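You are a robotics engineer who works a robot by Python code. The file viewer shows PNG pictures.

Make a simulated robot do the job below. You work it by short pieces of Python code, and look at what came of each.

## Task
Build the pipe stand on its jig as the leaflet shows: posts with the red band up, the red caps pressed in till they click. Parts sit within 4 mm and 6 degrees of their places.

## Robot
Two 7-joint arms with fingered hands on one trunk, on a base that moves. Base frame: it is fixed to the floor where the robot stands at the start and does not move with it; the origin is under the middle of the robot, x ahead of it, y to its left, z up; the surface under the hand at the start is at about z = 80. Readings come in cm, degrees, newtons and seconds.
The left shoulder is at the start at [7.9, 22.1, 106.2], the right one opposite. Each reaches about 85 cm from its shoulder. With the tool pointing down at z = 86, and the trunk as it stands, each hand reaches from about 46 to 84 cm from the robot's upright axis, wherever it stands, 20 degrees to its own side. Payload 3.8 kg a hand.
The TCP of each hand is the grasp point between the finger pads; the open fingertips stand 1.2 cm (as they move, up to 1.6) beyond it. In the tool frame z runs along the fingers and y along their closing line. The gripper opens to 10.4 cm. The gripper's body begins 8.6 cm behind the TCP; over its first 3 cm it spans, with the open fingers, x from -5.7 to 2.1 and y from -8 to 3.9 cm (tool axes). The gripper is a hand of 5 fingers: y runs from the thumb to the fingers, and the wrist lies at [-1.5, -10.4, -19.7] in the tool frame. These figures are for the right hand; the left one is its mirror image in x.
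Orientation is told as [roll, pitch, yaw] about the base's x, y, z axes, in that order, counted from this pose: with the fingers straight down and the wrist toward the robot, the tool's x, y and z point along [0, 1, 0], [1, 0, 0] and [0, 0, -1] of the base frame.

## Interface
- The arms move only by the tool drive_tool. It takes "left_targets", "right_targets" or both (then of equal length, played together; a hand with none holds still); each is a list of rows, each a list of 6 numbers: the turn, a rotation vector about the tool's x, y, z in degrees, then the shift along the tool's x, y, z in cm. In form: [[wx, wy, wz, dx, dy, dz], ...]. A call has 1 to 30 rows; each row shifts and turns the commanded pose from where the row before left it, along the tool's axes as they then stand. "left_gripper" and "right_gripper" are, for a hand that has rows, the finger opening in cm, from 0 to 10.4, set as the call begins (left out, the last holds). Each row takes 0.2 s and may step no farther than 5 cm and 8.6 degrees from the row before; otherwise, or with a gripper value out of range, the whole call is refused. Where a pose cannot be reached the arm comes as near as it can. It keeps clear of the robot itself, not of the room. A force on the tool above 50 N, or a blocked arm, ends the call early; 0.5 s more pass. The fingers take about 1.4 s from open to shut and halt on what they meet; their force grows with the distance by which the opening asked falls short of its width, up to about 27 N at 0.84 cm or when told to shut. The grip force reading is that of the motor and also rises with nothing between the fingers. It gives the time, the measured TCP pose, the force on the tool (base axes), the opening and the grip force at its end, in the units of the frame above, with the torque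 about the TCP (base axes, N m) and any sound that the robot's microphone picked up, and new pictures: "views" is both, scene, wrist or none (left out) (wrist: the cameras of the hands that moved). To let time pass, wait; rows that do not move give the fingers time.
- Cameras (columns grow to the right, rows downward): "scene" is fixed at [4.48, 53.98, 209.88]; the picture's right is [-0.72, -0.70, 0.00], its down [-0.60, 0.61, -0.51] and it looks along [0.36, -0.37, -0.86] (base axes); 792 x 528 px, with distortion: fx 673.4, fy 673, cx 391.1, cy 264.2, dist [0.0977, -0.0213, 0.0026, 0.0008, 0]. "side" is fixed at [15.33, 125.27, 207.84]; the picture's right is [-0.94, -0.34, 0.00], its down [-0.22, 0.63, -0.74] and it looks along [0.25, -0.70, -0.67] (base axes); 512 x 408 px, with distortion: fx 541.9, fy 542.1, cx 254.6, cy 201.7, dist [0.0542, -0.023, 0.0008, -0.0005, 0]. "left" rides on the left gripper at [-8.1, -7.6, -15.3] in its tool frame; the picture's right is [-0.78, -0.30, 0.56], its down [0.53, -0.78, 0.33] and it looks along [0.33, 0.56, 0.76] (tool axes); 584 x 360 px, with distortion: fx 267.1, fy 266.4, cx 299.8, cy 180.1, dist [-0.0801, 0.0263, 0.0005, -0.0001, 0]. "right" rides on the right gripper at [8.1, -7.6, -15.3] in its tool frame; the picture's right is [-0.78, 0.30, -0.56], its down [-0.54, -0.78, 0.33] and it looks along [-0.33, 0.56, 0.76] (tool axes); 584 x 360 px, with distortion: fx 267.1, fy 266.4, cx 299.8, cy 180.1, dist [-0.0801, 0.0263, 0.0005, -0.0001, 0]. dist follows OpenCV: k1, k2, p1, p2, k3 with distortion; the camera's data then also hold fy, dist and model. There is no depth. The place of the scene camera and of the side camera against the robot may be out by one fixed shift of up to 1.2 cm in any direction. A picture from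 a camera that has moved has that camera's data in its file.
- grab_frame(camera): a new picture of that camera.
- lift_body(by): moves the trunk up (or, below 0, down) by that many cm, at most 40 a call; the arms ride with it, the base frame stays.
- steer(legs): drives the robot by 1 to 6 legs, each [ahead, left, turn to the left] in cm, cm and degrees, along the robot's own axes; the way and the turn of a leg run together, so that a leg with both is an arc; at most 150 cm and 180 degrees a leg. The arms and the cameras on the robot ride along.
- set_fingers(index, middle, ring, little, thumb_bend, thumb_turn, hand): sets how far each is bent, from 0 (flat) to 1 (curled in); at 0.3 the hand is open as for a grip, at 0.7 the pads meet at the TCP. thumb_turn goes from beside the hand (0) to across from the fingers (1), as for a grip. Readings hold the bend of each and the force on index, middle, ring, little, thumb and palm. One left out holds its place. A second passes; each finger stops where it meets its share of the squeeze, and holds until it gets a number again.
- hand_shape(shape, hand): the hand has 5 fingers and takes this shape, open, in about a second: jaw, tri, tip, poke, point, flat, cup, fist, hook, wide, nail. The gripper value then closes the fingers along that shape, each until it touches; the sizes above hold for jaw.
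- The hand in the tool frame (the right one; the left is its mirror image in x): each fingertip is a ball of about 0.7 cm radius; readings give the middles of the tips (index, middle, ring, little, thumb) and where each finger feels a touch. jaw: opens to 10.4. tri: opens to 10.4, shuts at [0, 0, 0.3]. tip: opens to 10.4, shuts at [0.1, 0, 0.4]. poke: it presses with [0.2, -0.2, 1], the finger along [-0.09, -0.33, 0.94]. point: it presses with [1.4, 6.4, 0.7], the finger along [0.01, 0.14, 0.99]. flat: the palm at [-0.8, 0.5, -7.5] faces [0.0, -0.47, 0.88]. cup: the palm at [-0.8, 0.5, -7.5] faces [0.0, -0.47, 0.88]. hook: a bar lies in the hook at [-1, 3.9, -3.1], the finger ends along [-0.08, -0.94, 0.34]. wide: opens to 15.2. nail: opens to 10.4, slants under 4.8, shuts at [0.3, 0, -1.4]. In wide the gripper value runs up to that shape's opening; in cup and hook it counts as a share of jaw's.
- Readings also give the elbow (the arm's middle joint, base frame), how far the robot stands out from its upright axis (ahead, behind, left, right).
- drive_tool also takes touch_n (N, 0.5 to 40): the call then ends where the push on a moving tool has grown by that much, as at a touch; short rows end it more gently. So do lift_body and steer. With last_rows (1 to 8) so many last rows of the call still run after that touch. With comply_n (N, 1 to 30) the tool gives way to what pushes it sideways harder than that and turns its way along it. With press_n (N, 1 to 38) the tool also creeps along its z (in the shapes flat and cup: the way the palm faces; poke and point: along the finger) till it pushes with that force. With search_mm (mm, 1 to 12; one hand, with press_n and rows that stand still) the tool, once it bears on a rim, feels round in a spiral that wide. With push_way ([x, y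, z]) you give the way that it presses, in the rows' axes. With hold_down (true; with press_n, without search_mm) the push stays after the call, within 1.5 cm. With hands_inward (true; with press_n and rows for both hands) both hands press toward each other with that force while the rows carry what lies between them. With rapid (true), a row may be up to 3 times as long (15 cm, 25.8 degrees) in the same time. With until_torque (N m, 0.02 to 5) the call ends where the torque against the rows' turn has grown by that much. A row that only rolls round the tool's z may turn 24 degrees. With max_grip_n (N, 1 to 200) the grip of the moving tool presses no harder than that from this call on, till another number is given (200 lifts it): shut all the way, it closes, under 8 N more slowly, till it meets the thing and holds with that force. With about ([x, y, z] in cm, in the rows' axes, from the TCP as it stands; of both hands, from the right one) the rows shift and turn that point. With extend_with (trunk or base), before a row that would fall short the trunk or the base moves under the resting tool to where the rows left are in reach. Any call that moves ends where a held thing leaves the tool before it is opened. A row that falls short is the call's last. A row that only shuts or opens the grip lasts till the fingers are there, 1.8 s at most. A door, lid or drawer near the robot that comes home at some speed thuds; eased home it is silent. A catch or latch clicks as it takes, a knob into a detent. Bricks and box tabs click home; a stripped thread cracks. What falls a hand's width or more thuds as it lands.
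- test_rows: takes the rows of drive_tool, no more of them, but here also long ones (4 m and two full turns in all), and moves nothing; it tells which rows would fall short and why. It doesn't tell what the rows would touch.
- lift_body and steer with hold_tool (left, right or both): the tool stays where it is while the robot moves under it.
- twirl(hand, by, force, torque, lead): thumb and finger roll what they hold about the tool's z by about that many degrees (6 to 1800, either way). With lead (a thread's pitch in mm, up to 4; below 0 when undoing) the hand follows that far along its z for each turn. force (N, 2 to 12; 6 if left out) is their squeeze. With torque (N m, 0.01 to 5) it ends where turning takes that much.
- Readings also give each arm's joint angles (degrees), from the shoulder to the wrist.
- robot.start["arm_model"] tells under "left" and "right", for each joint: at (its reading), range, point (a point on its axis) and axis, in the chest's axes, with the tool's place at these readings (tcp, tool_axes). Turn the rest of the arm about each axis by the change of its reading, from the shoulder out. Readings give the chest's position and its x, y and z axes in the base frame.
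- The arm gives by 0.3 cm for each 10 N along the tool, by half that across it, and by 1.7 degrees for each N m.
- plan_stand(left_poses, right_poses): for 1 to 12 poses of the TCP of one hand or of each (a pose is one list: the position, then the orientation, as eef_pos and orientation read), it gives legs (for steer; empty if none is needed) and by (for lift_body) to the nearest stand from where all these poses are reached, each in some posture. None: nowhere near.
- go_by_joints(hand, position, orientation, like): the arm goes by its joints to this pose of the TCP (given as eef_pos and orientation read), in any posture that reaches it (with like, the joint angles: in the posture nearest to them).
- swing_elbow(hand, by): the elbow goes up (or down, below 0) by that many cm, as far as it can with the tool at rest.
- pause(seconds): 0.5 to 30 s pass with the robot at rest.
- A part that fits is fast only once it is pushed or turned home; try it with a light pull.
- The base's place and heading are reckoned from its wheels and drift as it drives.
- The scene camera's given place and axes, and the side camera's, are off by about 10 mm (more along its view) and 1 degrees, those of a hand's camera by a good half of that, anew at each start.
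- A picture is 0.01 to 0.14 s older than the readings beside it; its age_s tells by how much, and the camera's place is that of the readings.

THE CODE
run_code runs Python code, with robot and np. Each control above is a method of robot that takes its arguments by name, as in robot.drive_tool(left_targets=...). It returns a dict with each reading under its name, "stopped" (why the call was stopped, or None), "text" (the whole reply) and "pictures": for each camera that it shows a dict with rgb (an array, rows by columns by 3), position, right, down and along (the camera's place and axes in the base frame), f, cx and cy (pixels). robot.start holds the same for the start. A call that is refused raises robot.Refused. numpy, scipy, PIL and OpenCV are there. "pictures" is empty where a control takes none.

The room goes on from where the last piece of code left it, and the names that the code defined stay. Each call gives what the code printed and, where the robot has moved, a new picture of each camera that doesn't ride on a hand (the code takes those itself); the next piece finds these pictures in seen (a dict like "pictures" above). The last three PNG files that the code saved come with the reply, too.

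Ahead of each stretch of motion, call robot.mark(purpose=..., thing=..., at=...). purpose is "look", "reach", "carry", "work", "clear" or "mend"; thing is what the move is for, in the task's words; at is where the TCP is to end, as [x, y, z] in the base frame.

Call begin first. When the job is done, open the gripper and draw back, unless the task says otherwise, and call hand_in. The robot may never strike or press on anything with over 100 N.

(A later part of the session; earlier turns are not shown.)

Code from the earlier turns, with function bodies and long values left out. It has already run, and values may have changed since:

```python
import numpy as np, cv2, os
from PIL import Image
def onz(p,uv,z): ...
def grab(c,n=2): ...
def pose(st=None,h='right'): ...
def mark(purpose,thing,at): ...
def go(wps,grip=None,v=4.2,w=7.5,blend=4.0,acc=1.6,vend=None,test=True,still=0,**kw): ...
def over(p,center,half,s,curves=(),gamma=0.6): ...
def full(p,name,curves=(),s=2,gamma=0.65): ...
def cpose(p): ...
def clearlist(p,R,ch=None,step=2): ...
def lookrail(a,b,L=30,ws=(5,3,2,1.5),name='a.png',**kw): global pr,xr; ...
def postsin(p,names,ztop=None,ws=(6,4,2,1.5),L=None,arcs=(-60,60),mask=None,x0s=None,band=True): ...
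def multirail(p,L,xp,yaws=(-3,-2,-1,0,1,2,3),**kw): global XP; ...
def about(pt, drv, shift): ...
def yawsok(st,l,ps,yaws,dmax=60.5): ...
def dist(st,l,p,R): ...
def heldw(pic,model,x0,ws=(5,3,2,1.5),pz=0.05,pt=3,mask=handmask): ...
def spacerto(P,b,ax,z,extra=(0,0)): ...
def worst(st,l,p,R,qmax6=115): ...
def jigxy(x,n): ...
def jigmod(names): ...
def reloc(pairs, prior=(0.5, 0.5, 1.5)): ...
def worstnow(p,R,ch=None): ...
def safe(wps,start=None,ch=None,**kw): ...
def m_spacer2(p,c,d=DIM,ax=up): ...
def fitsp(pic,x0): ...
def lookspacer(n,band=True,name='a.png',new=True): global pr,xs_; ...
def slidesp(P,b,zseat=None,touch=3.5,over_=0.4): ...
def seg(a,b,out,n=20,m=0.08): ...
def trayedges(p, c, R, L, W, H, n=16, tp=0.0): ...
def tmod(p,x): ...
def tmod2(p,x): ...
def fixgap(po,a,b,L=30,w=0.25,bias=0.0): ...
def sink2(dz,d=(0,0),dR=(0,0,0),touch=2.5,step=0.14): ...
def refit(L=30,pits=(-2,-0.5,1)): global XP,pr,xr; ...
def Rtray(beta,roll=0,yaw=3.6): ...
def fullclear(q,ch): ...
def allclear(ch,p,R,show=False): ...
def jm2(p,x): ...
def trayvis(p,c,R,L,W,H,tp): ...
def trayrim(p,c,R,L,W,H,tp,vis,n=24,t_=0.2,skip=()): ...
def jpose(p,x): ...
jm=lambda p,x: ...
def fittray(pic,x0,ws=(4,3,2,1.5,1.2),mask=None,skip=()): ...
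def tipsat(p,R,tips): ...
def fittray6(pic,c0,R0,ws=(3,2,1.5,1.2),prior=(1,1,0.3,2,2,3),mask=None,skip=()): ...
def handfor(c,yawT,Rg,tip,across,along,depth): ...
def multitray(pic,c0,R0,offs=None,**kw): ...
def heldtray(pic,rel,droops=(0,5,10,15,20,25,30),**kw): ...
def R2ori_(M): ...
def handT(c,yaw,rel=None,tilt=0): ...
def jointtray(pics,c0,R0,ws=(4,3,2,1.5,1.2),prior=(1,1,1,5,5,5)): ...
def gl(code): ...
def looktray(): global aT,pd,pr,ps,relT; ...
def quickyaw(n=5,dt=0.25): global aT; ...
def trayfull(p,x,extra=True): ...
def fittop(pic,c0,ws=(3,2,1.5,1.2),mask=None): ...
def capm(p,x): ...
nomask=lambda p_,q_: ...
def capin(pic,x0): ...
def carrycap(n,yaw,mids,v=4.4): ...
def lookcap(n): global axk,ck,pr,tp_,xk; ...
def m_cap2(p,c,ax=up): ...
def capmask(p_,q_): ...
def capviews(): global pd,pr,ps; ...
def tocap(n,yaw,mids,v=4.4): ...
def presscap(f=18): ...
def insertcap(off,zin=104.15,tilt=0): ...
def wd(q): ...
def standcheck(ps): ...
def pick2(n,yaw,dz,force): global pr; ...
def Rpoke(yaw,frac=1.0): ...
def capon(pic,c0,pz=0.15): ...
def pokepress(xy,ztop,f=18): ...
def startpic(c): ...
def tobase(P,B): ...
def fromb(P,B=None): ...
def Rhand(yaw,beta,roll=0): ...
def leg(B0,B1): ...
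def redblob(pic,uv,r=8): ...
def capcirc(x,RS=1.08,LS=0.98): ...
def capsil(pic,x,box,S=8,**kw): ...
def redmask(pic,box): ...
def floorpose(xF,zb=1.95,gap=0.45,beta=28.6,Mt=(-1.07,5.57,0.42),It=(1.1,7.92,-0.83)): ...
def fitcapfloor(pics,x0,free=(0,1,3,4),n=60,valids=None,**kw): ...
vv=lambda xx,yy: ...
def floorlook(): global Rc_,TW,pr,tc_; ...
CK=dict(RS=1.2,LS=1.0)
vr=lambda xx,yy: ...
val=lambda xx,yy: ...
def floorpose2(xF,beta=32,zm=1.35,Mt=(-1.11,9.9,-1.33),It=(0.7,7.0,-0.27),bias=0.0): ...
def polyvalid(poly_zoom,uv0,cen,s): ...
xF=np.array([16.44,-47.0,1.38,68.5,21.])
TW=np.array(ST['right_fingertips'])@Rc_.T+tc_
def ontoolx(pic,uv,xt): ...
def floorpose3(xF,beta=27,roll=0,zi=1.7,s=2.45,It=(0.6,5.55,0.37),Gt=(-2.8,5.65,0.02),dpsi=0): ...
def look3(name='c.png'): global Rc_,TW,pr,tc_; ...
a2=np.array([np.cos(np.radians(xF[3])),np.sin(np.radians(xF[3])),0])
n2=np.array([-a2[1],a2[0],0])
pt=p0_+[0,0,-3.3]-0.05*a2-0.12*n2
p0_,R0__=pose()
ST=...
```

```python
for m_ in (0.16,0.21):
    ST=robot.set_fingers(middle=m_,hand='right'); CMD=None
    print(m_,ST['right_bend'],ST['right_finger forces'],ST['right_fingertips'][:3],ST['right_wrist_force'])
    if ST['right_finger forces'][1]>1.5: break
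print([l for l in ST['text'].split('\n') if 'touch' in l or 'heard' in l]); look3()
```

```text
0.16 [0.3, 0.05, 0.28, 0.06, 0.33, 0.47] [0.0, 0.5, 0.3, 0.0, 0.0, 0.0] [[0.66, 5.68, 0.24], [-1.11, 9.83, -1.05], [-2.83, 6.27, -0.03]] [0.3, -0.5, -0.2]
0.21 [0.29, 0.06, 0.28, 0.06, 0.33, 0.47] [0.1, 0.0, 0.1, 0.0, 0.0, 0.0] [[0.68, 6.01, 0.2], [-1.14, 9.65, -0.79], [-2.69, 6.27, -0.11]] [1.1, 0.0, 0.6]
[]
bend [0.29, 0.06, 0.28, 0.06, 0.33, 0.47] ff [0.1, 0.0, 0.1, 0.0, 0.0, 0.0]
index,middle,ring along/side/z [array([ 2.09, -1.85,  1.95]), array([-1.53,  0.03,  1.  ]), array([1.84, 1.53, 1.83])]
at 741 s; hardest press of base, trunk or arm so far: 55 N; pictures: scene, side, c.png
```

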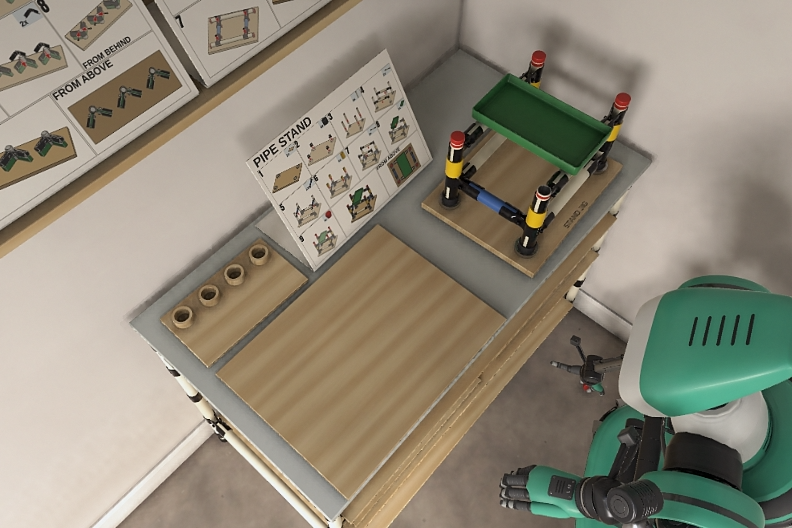

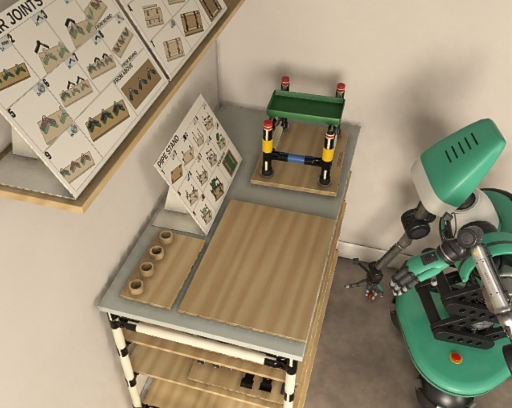

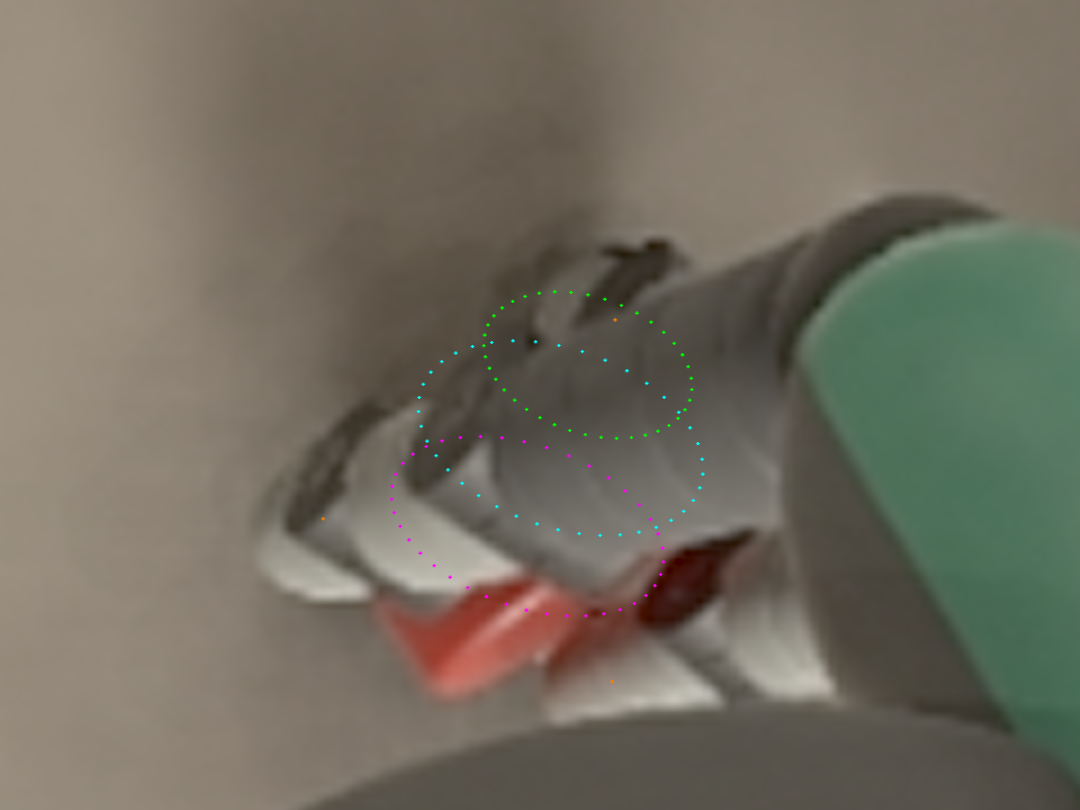

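```python
pr=grab('right',6); ps=grab('scene',6); pd=grab('side',6)
c_=xF[:3]+[0.3,1.0,0]
Image.fromarray(over(pr,(325,165),(36,28),15,[TW[:3]],0.55)).save('a.png')
Image.fromarray(np.hstack([over(q_,c_,(22,22),14,[TW[:3]],0.6) for q_ in (ps,pd)])).save('b.png')
print(ST['text'][ST['text'].find('right_eef_pos'):])
```

```text
right_eef_pos: [19.65, -40.66, 4.72]
right_orientation: [5.2, 27.5, -112.8]
right_wrist_force: [1.1, 0.0, 0.6]
right_mean force: [0.03, 0.07, 0.24]
right_ft_torque: [0.02, -0.03, 0.02]
right_width: 12.16
right_grasp_force: 0.1
right_shape: fingers
right_bend: [0.29, 0.06, 0.28, 0.06, 0.33, 0.47]
right_finger forces: [0.1, 0.0, 0.1, 0.0, 0.0, 0.0]
right_fingertips: [[0.68, 6.01, 0.2], [-1.14, 9.65, -0.79], [-2.69, 6.27, -0.11], [-5.4, 7.28, -3.17], [7.74, -5.36, -2.55]]
right_joint angles: [29.2, 7.6, -1.9, 24.3, -4.1, -26.9, 144.1]
right_elbow: [5.98, -39.43, 57.87]
trunk travel left (down, up): [-0.1, 45.5]
robot x, y, heading: [-20.26, -22.6, 22.5]
stands out: [47.8, 35.3, 58.3, 38.6]
chest position: [-9.32, -17.91, 89.07]
chest axes: [[0.7916, 0.3346, -0.5112], [-0.3894, 0.9211, -0.0001], [0.4709, 0.1991, 0.8594]]
hardest press of base, trunk or arm so far: 55 N
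stops so far: 2
at 741 s; hardest press of base, trunk or arm so far: 55 N; pictures: a.png, b.png
```

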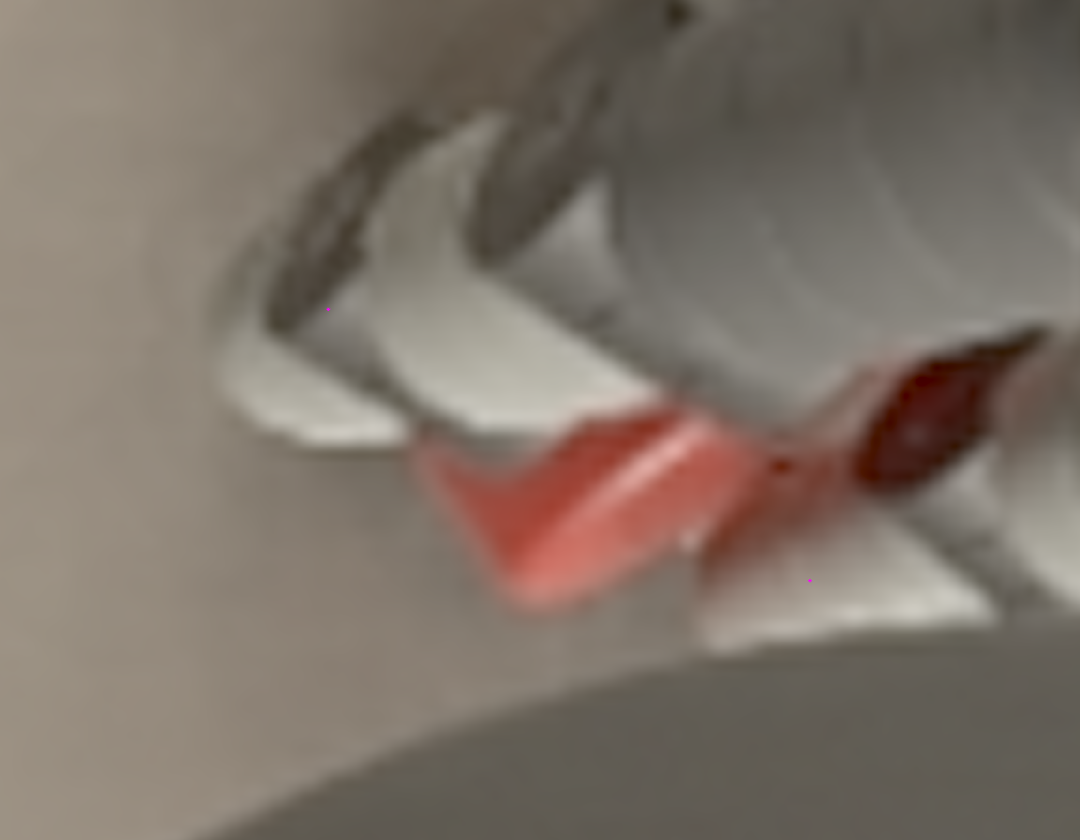

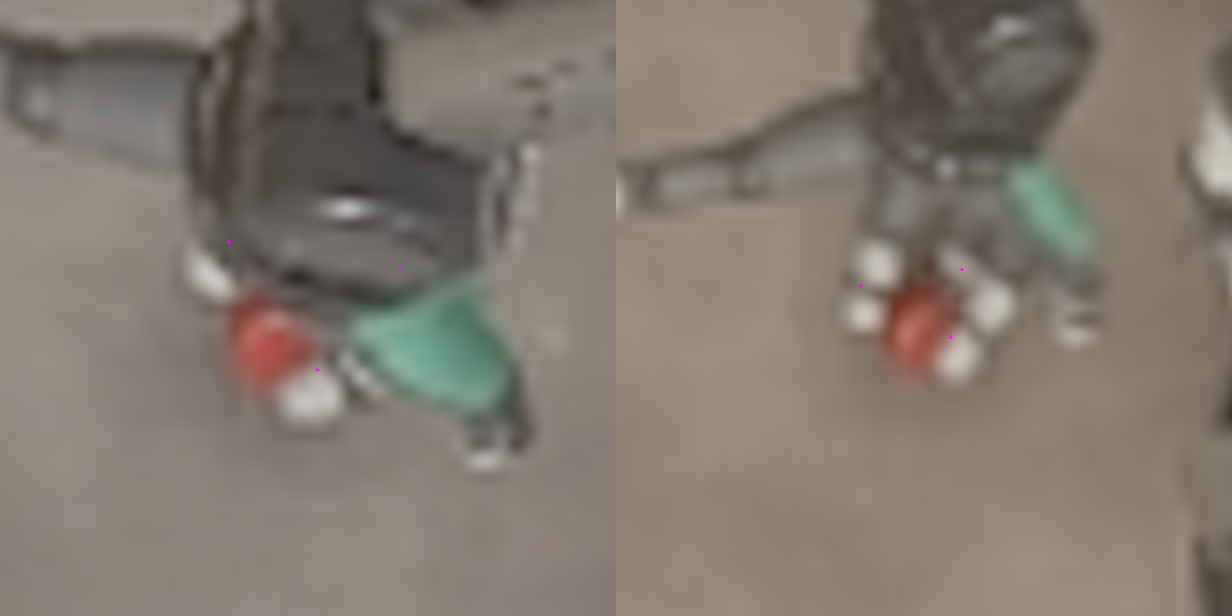

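```python
occ=polyvalid([(200,380),(310,450),(410,445),(470,490),(525,478),(585,425),(660,405),(775,440),(765,480),(692,550),(700,655),(400,740),(150,900),(1500,900),(1500,-400),(200,-400)],np.array([325,165.]),np.array([540,420]),15)
best=[]
for yw in (100,130,160):
    x0_=np.array([xF[0]+0.35,xF[1]+1.0,1.38,yw,21.])
    x_,f_=fitcapfloor([pr],x0_,free=(0,1,3),valids=[occ],**CK); print(x_.round(2),round(f_,1)); best.append((f_,x_))
    x_,f_=fitcapfloor([pr],x_,free=(0,1,3,4),valids=[occ],**CK); print('  ',x_.round(2),round(f_,1))
xH=min(best,key=lambda b_:b_[0])[1]
print('along/side',(xH[:3]-xF[:3])@a2,(xH[:3]-xF[:3])@n2)
hd,st_,_=capcirc(xH,**CK)
Image.fromarray(over(pr,(325,165),(36,28),15,[hd[0],hd[2],st_[2],TW[:3]],0.55)).save('a.png')
```

```text
[ 16.93 -46.02   1.38 126.93  21.  ] 0.5
   [ 16.96 -46.03   1.38 127.34  22.24] 0.5
[ 16.93 -46.02   1.38 127.04  21.  ] 0.5
   [ 16.96 -46.03   1.38 127.21  22.25] 0.5
[ 16.93 -46.02   1.38 126.97  21.  ] 0.5
   [ 16.96 -46.03   1.38 127.48  22.3 ] 0.5
along/side 1.0964551288789732 -0.09885068168125158
at 741 s; hardest press of base, trunk or arm so far: 55 N; pictures: a.png
```

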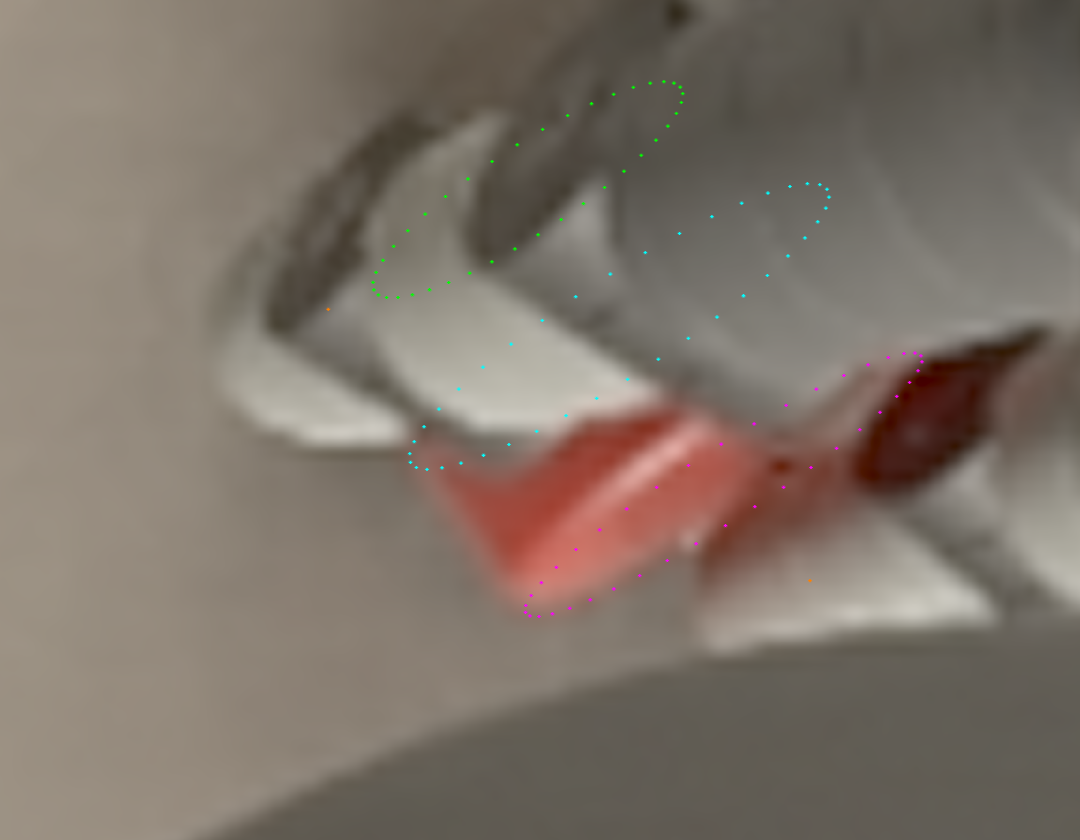

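```python
def fitnow(x0,name='a.png',valid=None):
    hd,st_,_=capcirc(x0,**CK)
    Image.fromarray(over(pr,(325,160),(40,32),13,[hd[0],hd[2],st_[2],TW[:3]],0.55)).save(name)
for m_ in (0.26,):
    ST=robot.set_fingers(middle=m_,hand='right'); CMD=None
    print(m_,ST['right_bend'],ST['right_finger forces'],ST['right_fingertips'][:3],ST['right_wrist_force'])
print([l for l in ST['text'].split('\n') if 'touch' in l or 'heard' in l]); look3('c.png'); fitnow(xH,'c.png')
```

```text
0.26 [0.29, 0.06, 0.28, 0.06, 0.33, 0.47] [0.1, 0.1, 0.0, 0.1, 0.1, 0.0] [[0.74, 6.1, 0.21], [-1.2, 9.5, -0.89], [-2.87, 6.24, 0.07]] [-0.1, -0.3, -0.2]
[]
bend [0.29, 0.06, 0.28, 0.06, 0.33, 0.47] ff [0.1, 0.1, 0.0, 0.1, 0.1, 0.0]
index,middle,ring along/side/z [array([ 2.01, -1.91,  1.9 ]), array([-1.44,  0.1 ,  1.15]), array([1.96, 1.69, 1.67])]
at 742 s; hardest press of base, trunk or arm so far: 55 N; pictures: scene, side, c.png
```

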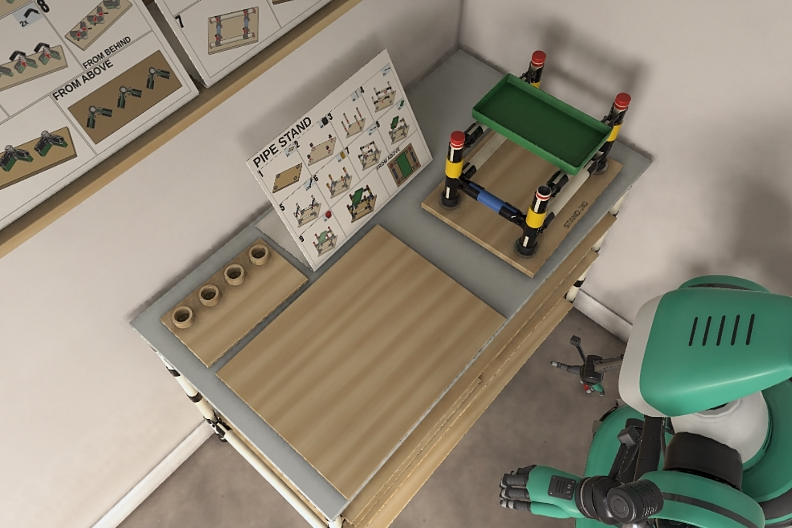

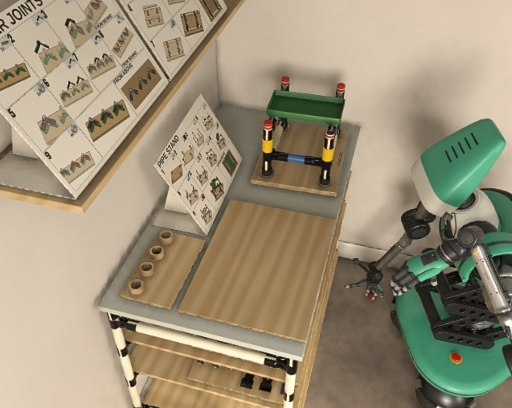

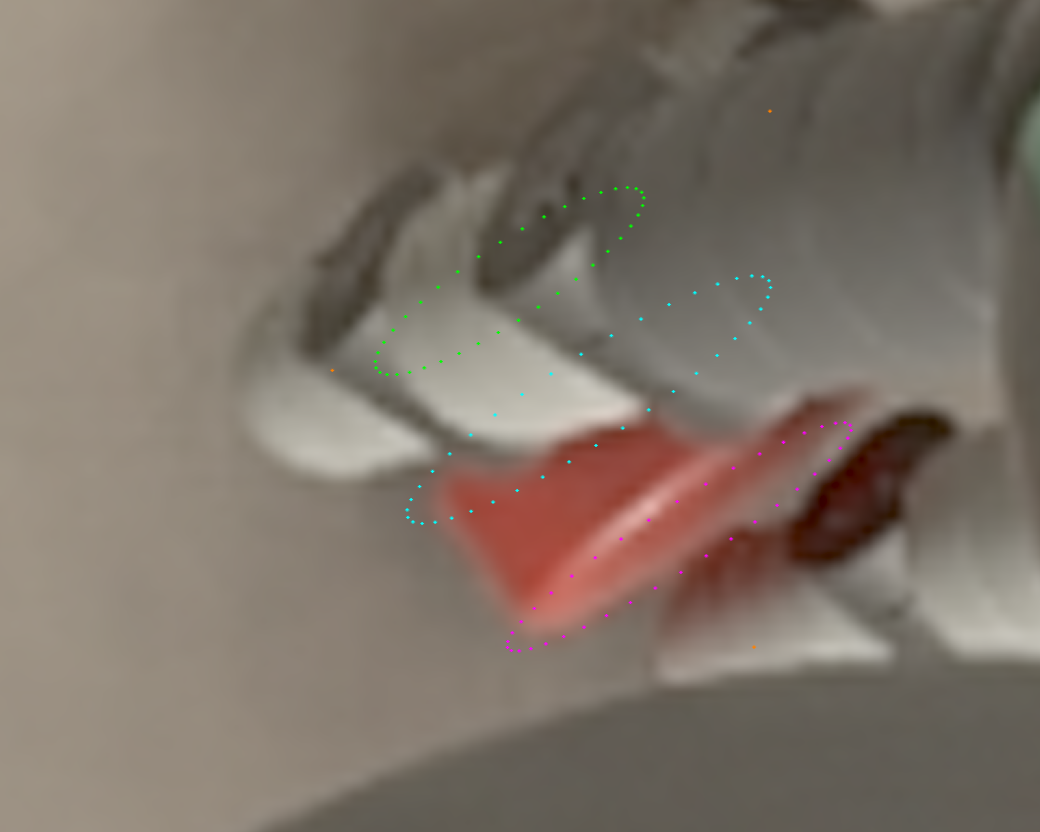

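```python
ST=robot.pause(seconds=2); CMD=None
print(ST['right_bend'],ST['right_finger forces'],ST['right_fingertips'][:3],ST['right_wrist_force'],ST['right_mean force'])
look3('c.png'); fitnow(xH,'c.png')
```

```text
[0.28, 0.06, 0.28, 0.06, 0.33, 0.47] [0.0, 0.0, 0.1, 0.1, 0.0, 0.0] [[0.62, 6.08, 0.2], [-1.2, 9.5, -0.89], [-2.87, 6.24, 0.07]] [0.9, 0.8, -0.8] [-0.03, 0.03, -0.14]
bend [0.28, 0.06, 0.28, 0.06, 0.33, 0.47] ff [0.0, 0.0, 0.1, 0.1, 0.0, 0.0]
index,middle,ring along/side/z [array([ 2.02, -1.79,  1.91]), array([-1.45,  0.1 ,  1.15]), array([1.94, 1.7 , 1.68])]
at 744 s; hardest press of base, trunk or arm so far: 55 N; pictures: scene, side, c.png
```

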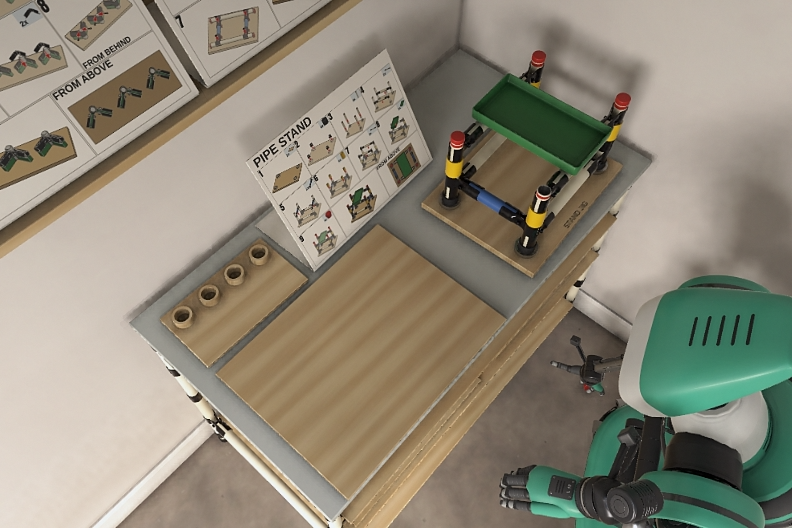

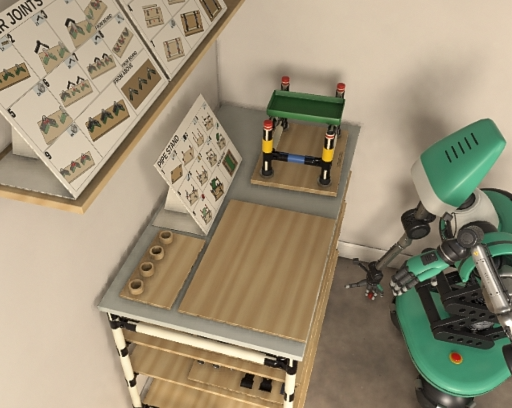

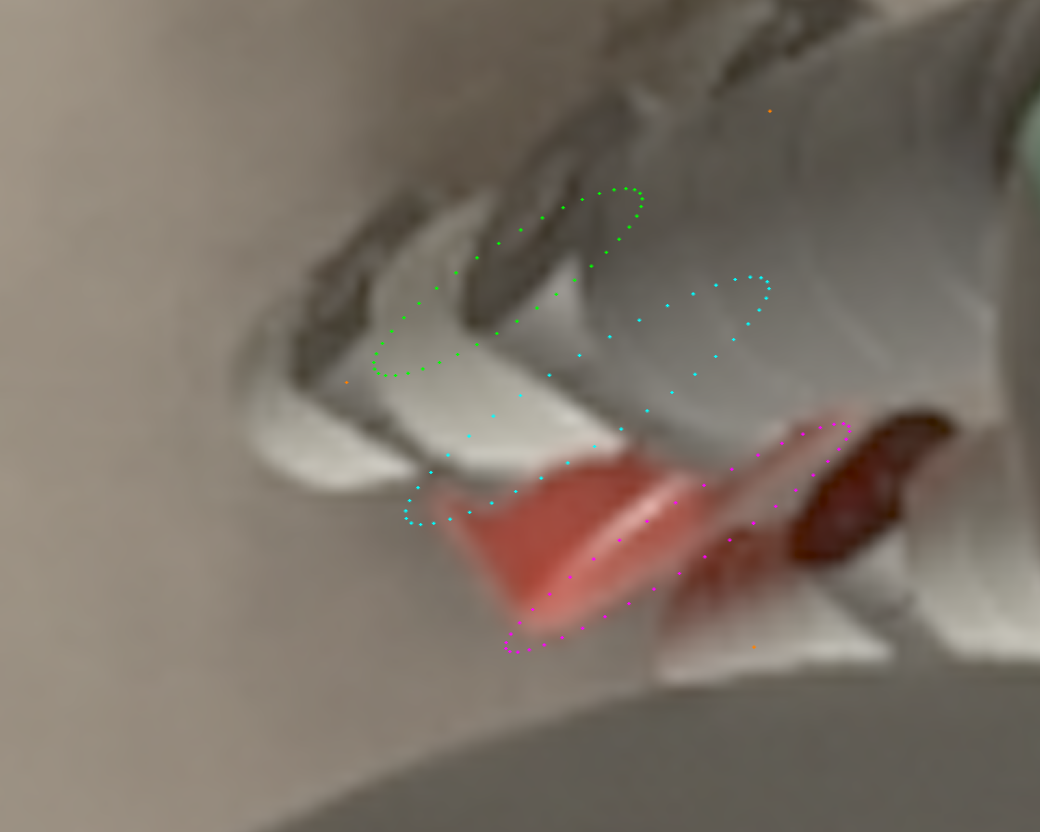

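```python
ST=robot.set_fingers(middle=0.4,hand='right'); CMD=None
print(ST['right_bend'],ST['right_finger forces'],ST['right_fingertips'][:3],ST['right_wrist_force'],ST['right_grasp_force'],ST['stopped'])
print([l for l in ST['text'].split('\n') if 'touch' in l or 'heard' in l]); look3('c.png'); fitnow(xH,'c.png')
```

```text
[0.28, 0.12, 0.28, 0.06, 0.15, 0.46] [5.9, 3.7, 9.2, 0.2, 0.0, 0.0] [[0.77, 5.92, 0.19], [-1.2, 8.62, -0.12], [-2.88, 6.3, -0.09]] [-0.9, 1.4, 4.4] 8.6 None
['right_touch: [[0.19, 6.34, 0.15], [-1.07, 7.95, -0.56], [-2.53, 6.68, 0.22], -, -]']
bend [0.28, 0.12, 0.28, 0.06, 0.15, 0.46] ff [5.9, 3.7, 9.2, 0.2, 0.0, 0.0]
index,middle,ring along/side/z [array([ 2.24, -1.95,  1.89]), array([-0.22,  0.04,  0.78]), array([1.92, 1.71, 1.69])]
at 746 s; hardest press of base, trunk or arm so far: 55 N; pictures: scene, side, c.png
```

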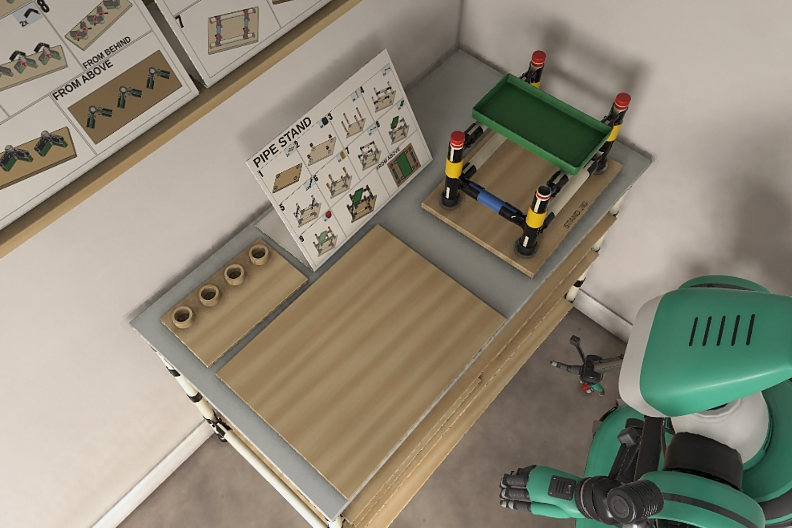

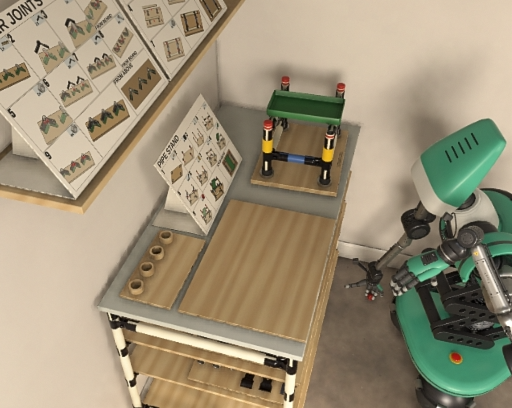

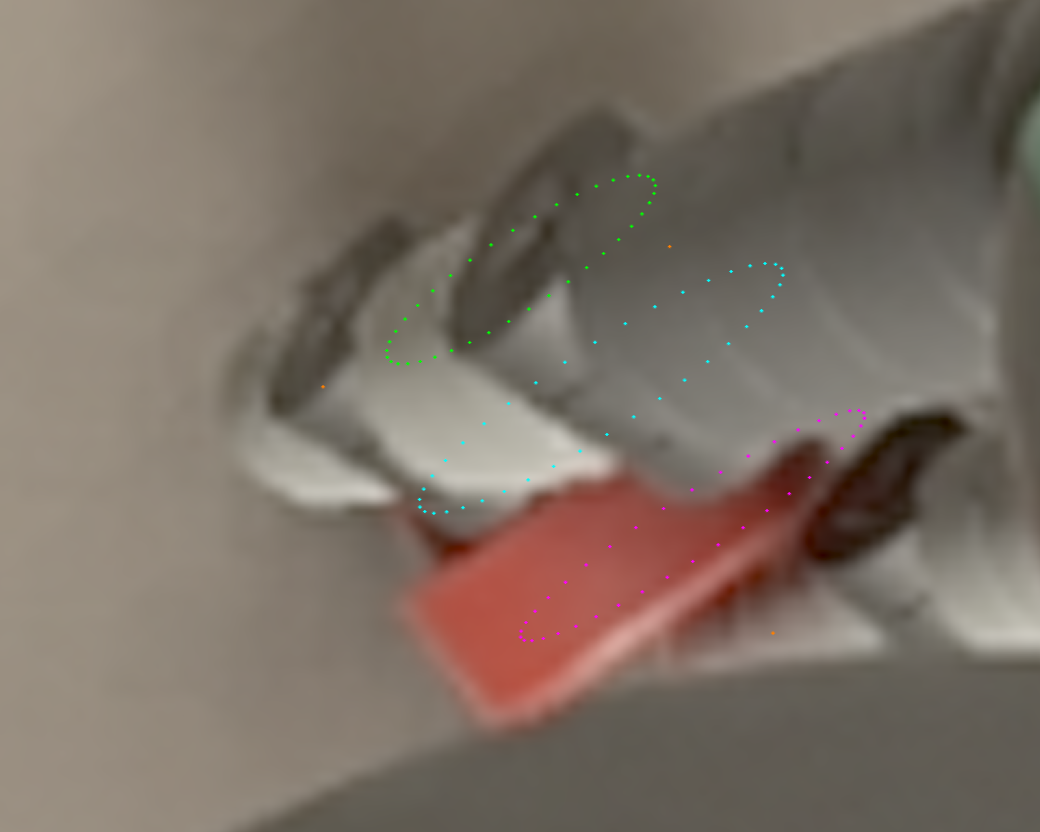

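```python
p0_,R0__=pose()
mark('mend','red cap',p0_+[0,0,5])
go([(p0_+[0,0,5],R0__)],v=1.0,acc=0.3,vend=0.5,still=2)
print(ST['right_bend'],ST['right_fingertips'][:3],ST.get('right_touch'))
look3('c.png'); Image.fromarray(over(pr,(325,165),(45,36),11,[],0.55)).save('c.png')
```

```text
t 748.2 p [ 20.18 -40.56   9.89] ori [   5.     27.6  -111.25] F [0.0, 0.2, 0.0] T [0.0, 0.0, 0.0] w 11.98 g 9.6 ff [6.5, 4.3, 7.7, 0.0, 0.0, 0.0] el [-2.08, -43.78, 58.78] q [11.8, 8.8, 0.2, 58.8, -1.5, -44.0, 142.0] |  ['hardest press of base, trunk or arm so far: 55 N', 'stops so far: 2']
   meas-cmd [-0.07  0.06  0.15  0.09 -0.04  0.2 ]
[0.32, 0.14, 0.28, 0.06, 0.15, 0.46] [[0.56, 5.69, 0.2], [-1.22, 8.4, 0.05], [-2.7, 6.18, -0.03]] [[0.1, 6.14, 0.37], [-1.27, 7.78, -0.39], [-2.46, 6.73, 0.42], None, None]
bend [0.32, 0.14, 0.28, 0.06, 0.15, 0.46] ff [6.5, 4.3, 7.7, 0.0, 0.0, 0.0]
index,middle,ring along/side/z [array([ 2.39, -1.94,  6.92]), array([-0.02, -0.17,  5.66]), array([1.97, 1.32, 6.64])]
at 749 s; hardest press of base, trunk or arm so far: 55 N; pictures: scene, side, c.png
```

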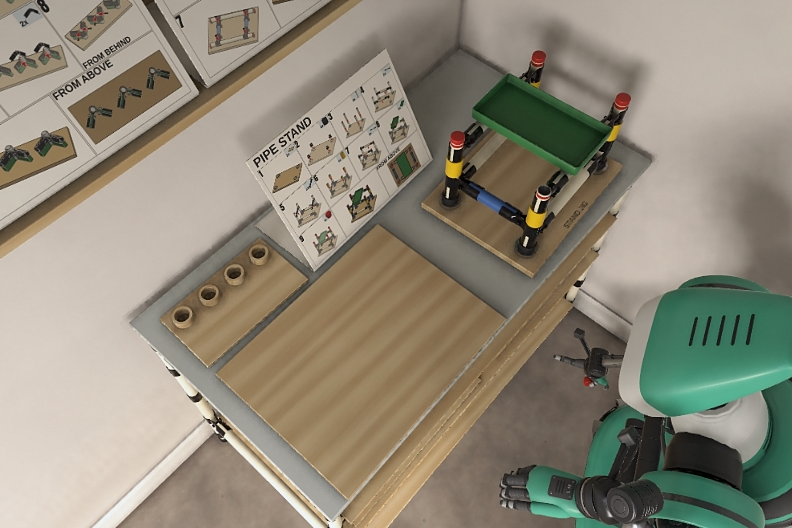

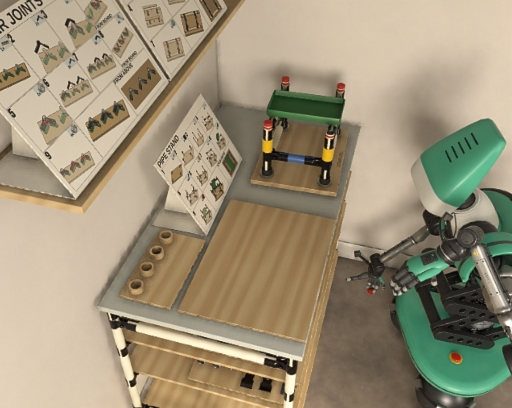

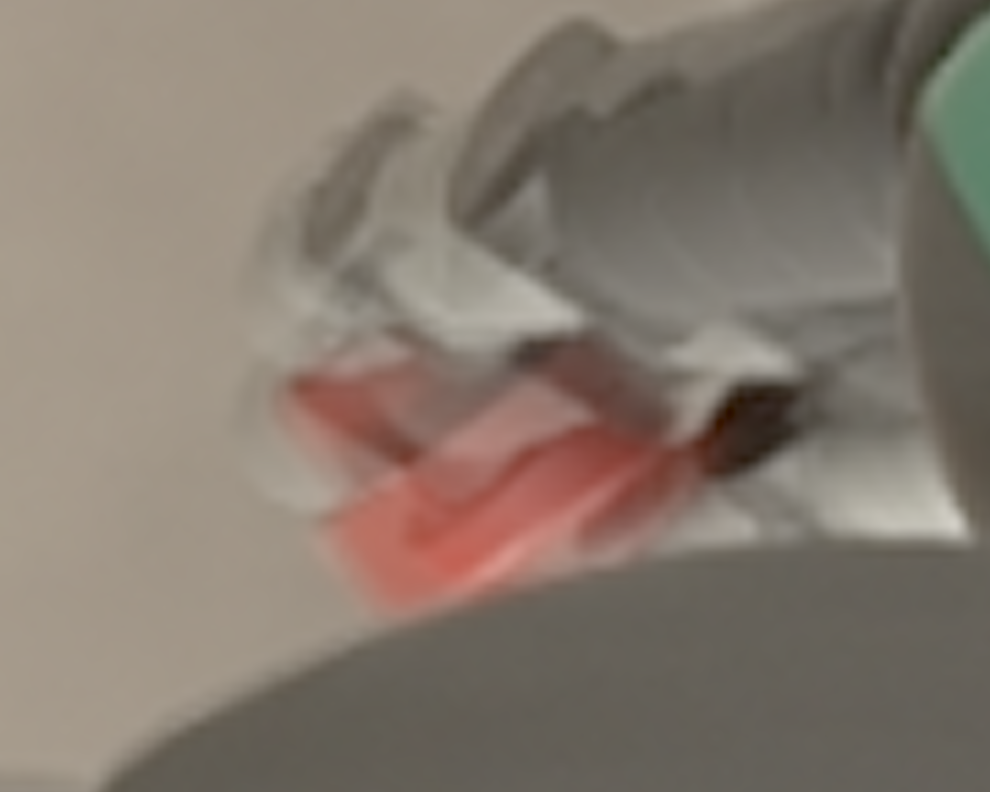

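```python
pr=grab('right',1); Image.fromarray(over(pr,(325,165),(60,45),8,[],0.55)).save('a.png')
ST=robot.pause(seconds=0.5); CMD=None
print(ST['right_bend'],ST['right_finger forces'],ST['right_fingertips'][:3],ST.get('right_touch'),ST['stopped'],[l for l in ST['text'].split('\n') if 'heard' in l])
pr=grab('right',1); Image.fromarray(over(pr,(325,165),(60,45),8,[],0.55)).save('c.png')
```

```text
[0.32, 0.15, 0.27, 0.06, 0.16, 0.46] [2.8, 1.2, 3.4, 0.0, 0.0, 0.0] [[0.46, 5.56, 0.37], [-1.19, 8.01, 0.27], [-2.71, 6.34, -0.13]] [[-0.09, 5.6, 0.29], [-1.41, 7.21, 0.05], [-2.21, 6.27, 0.02], None, None] None []
at 750 s; hardest press of base, trunk or arm so far: 55 N; pictures: scene, side, a.png, c.png
```

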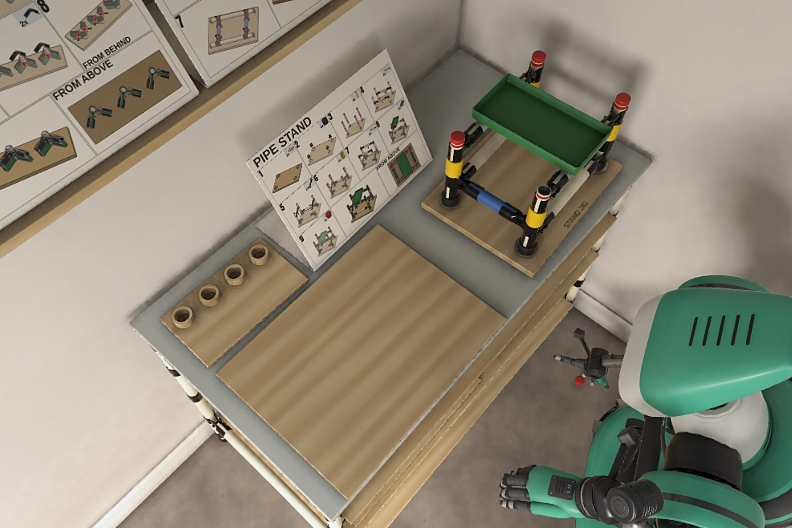

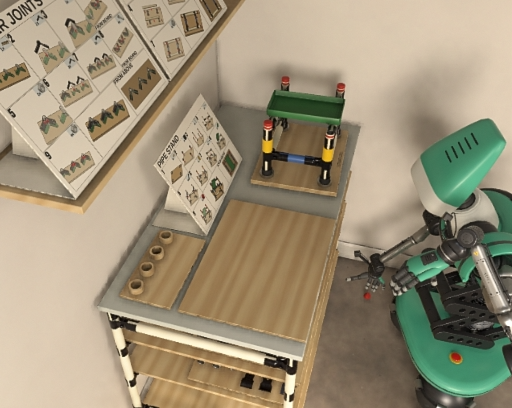

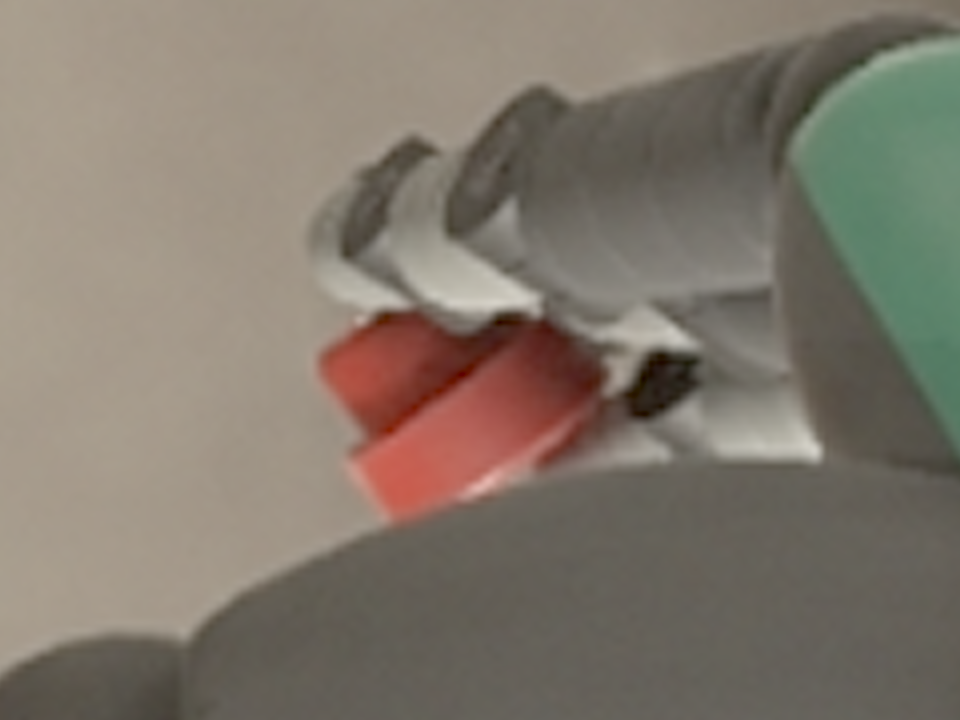

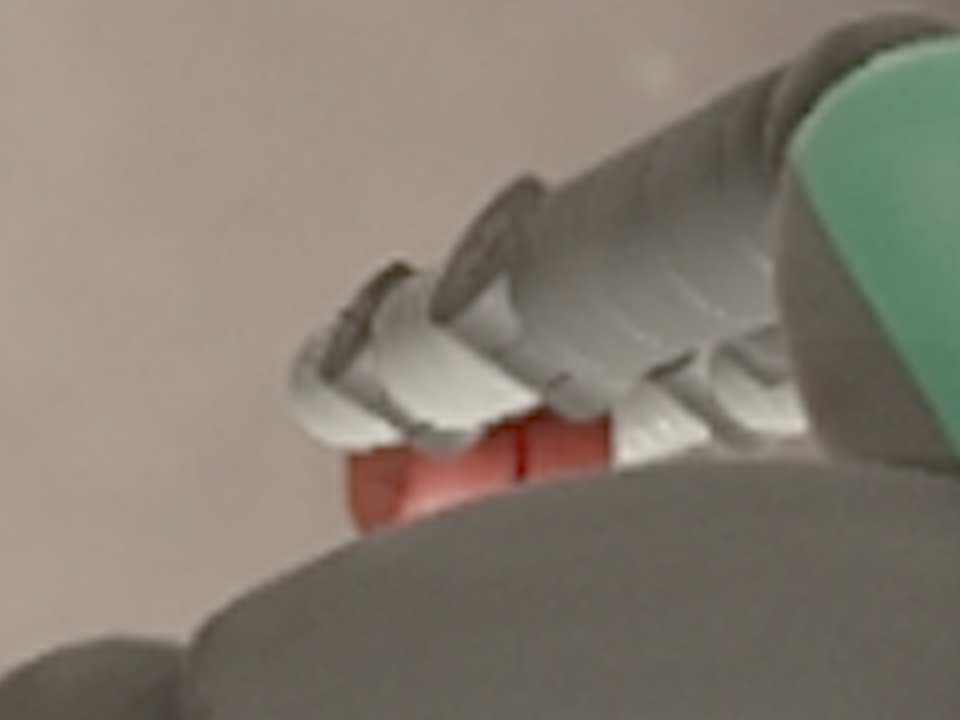

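```python
ST=robot.pause(seconds=2); CMD=None; print(ST['right_bend'],ST['right_finger forces'],ST['right_fingertips'])
pr=grab('right',3); ps=grab('scene',4); pd=grab('side',4)
full(pr,'a.png')
c_=xF[:3]+[0.3,3.0,0]
Image.fromarray(np.hstack([over(q_,c_,(30,30),10,[],0.6) for q_ in (ps,pd)])).save('b.png')
```

```text
[0.28, 0.18, 0.27, 0.06, 0.34, 0.45] [0.0, 0.0, 0.1, 0.0, 0.0, 0.1] [[0.69, 6.1, 0.24], [-1.36, 7.4, 0.58], [-2.27, 6.39, -0.02], [-5.4, 7.28, -3.17], [7.66, -5.42, -2.52]]
at 753 s; hardest press of base, trunk or arm so far: 55 N; pictures: scene, side, a.png, b.png
```

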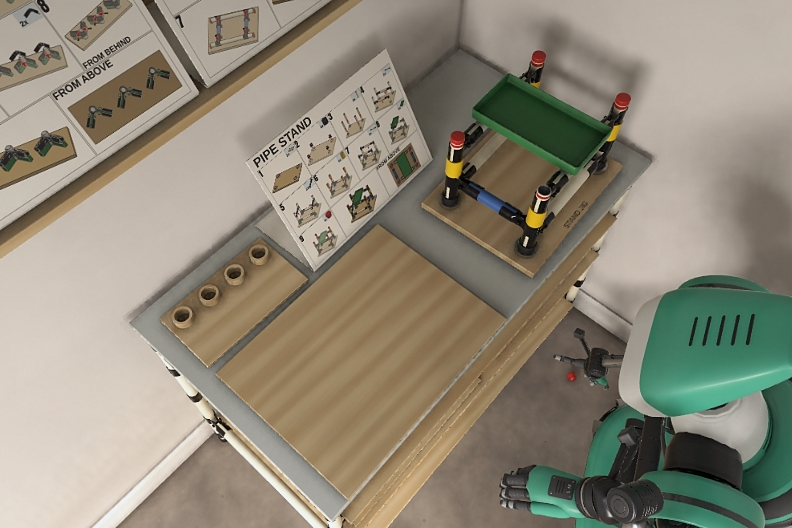

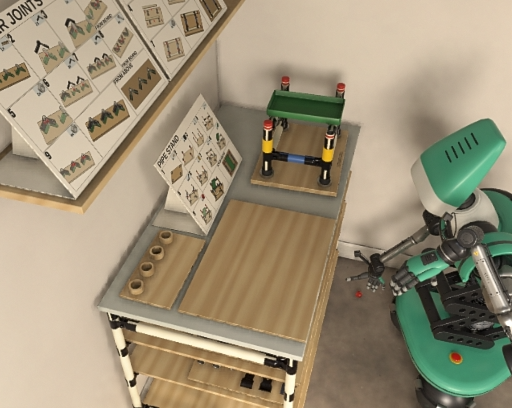

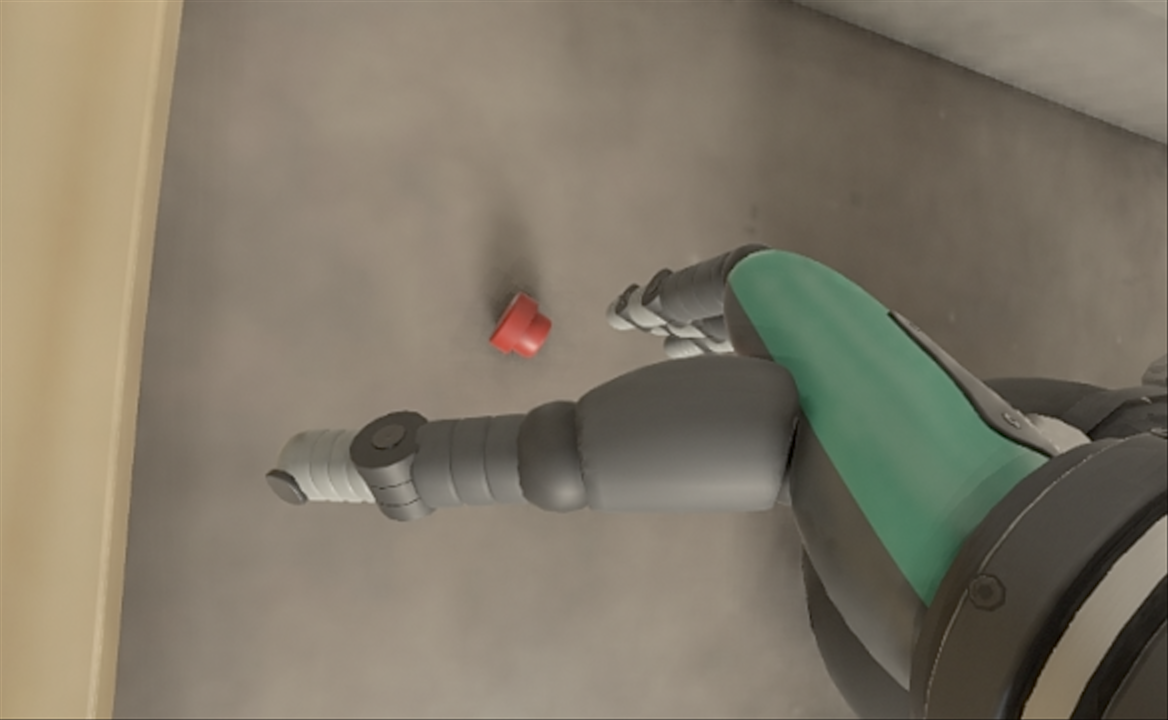

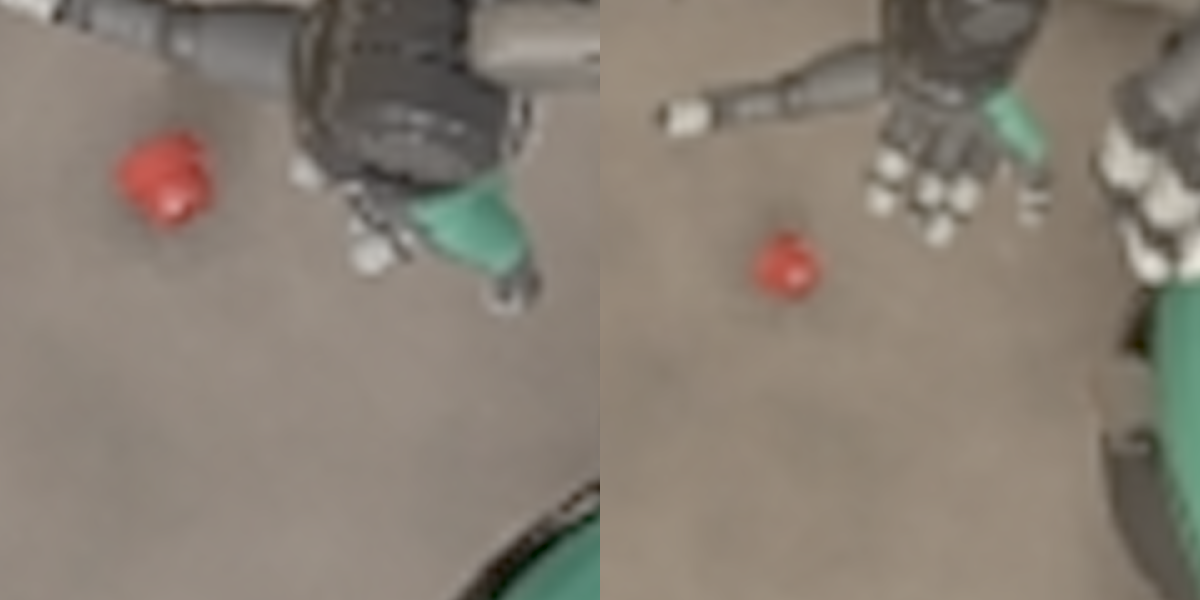

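```python
def fitfloor(pic,uv,valid=None,els=(0,21)):
    c0=np.ravel(onz(pic,redblob(pic,uv,18),1.4)); res=[]
    for yw in range(-180,180,60):
        for el in els:
            x_,f_=fitcapfloor([pic],np.r_[c0,yw,el],free=(0,1,3),valids=[valid],**CK); res.append((f_,x_))
    res.sort(key=lambda r_:r_[0])
    for f_,x_ in res[:1]+res[3:12:3]: print(round(f_,1),x_.round(2))
    x_,f_=fitcapfloor([pic],res[0][1],valids=[valid],**CK); print('free elev',x_.round(2),round(f_,1)); return x_
xF=fitfloor(pr,(260,162))
pr_b=grab('right',3); print(redblob(pr,(260,162),18),redblob(pr_b,(260,162),18))
hd,st_,_=capcirc(xF,**CK)
Image.fromarray(over(pr_b,xF[:3],(30,26),14,[hd[0],hd[2],st_[2]],0.6)).save('c.png')
```

```text
19.1 [ 22.27 -44.82   1.4  -22.46   0.  ]
60.6 [ 22.25 -44.81   1.4  -21.96  21.  ]
81.4 [  22.4   -44.75    1.4  -108.12   21.  ]
96.6 [  22.4   -44.69    1.4  -110.09    0.  ]
free elev [ 22.27 -44.82   1.4  -21.7    3.96] 13.4
[259.94 165.84] [259.94 165.84]
at 753 s; hardest press of base, trunk or arm so far: 55 N; pictures: c.png
```

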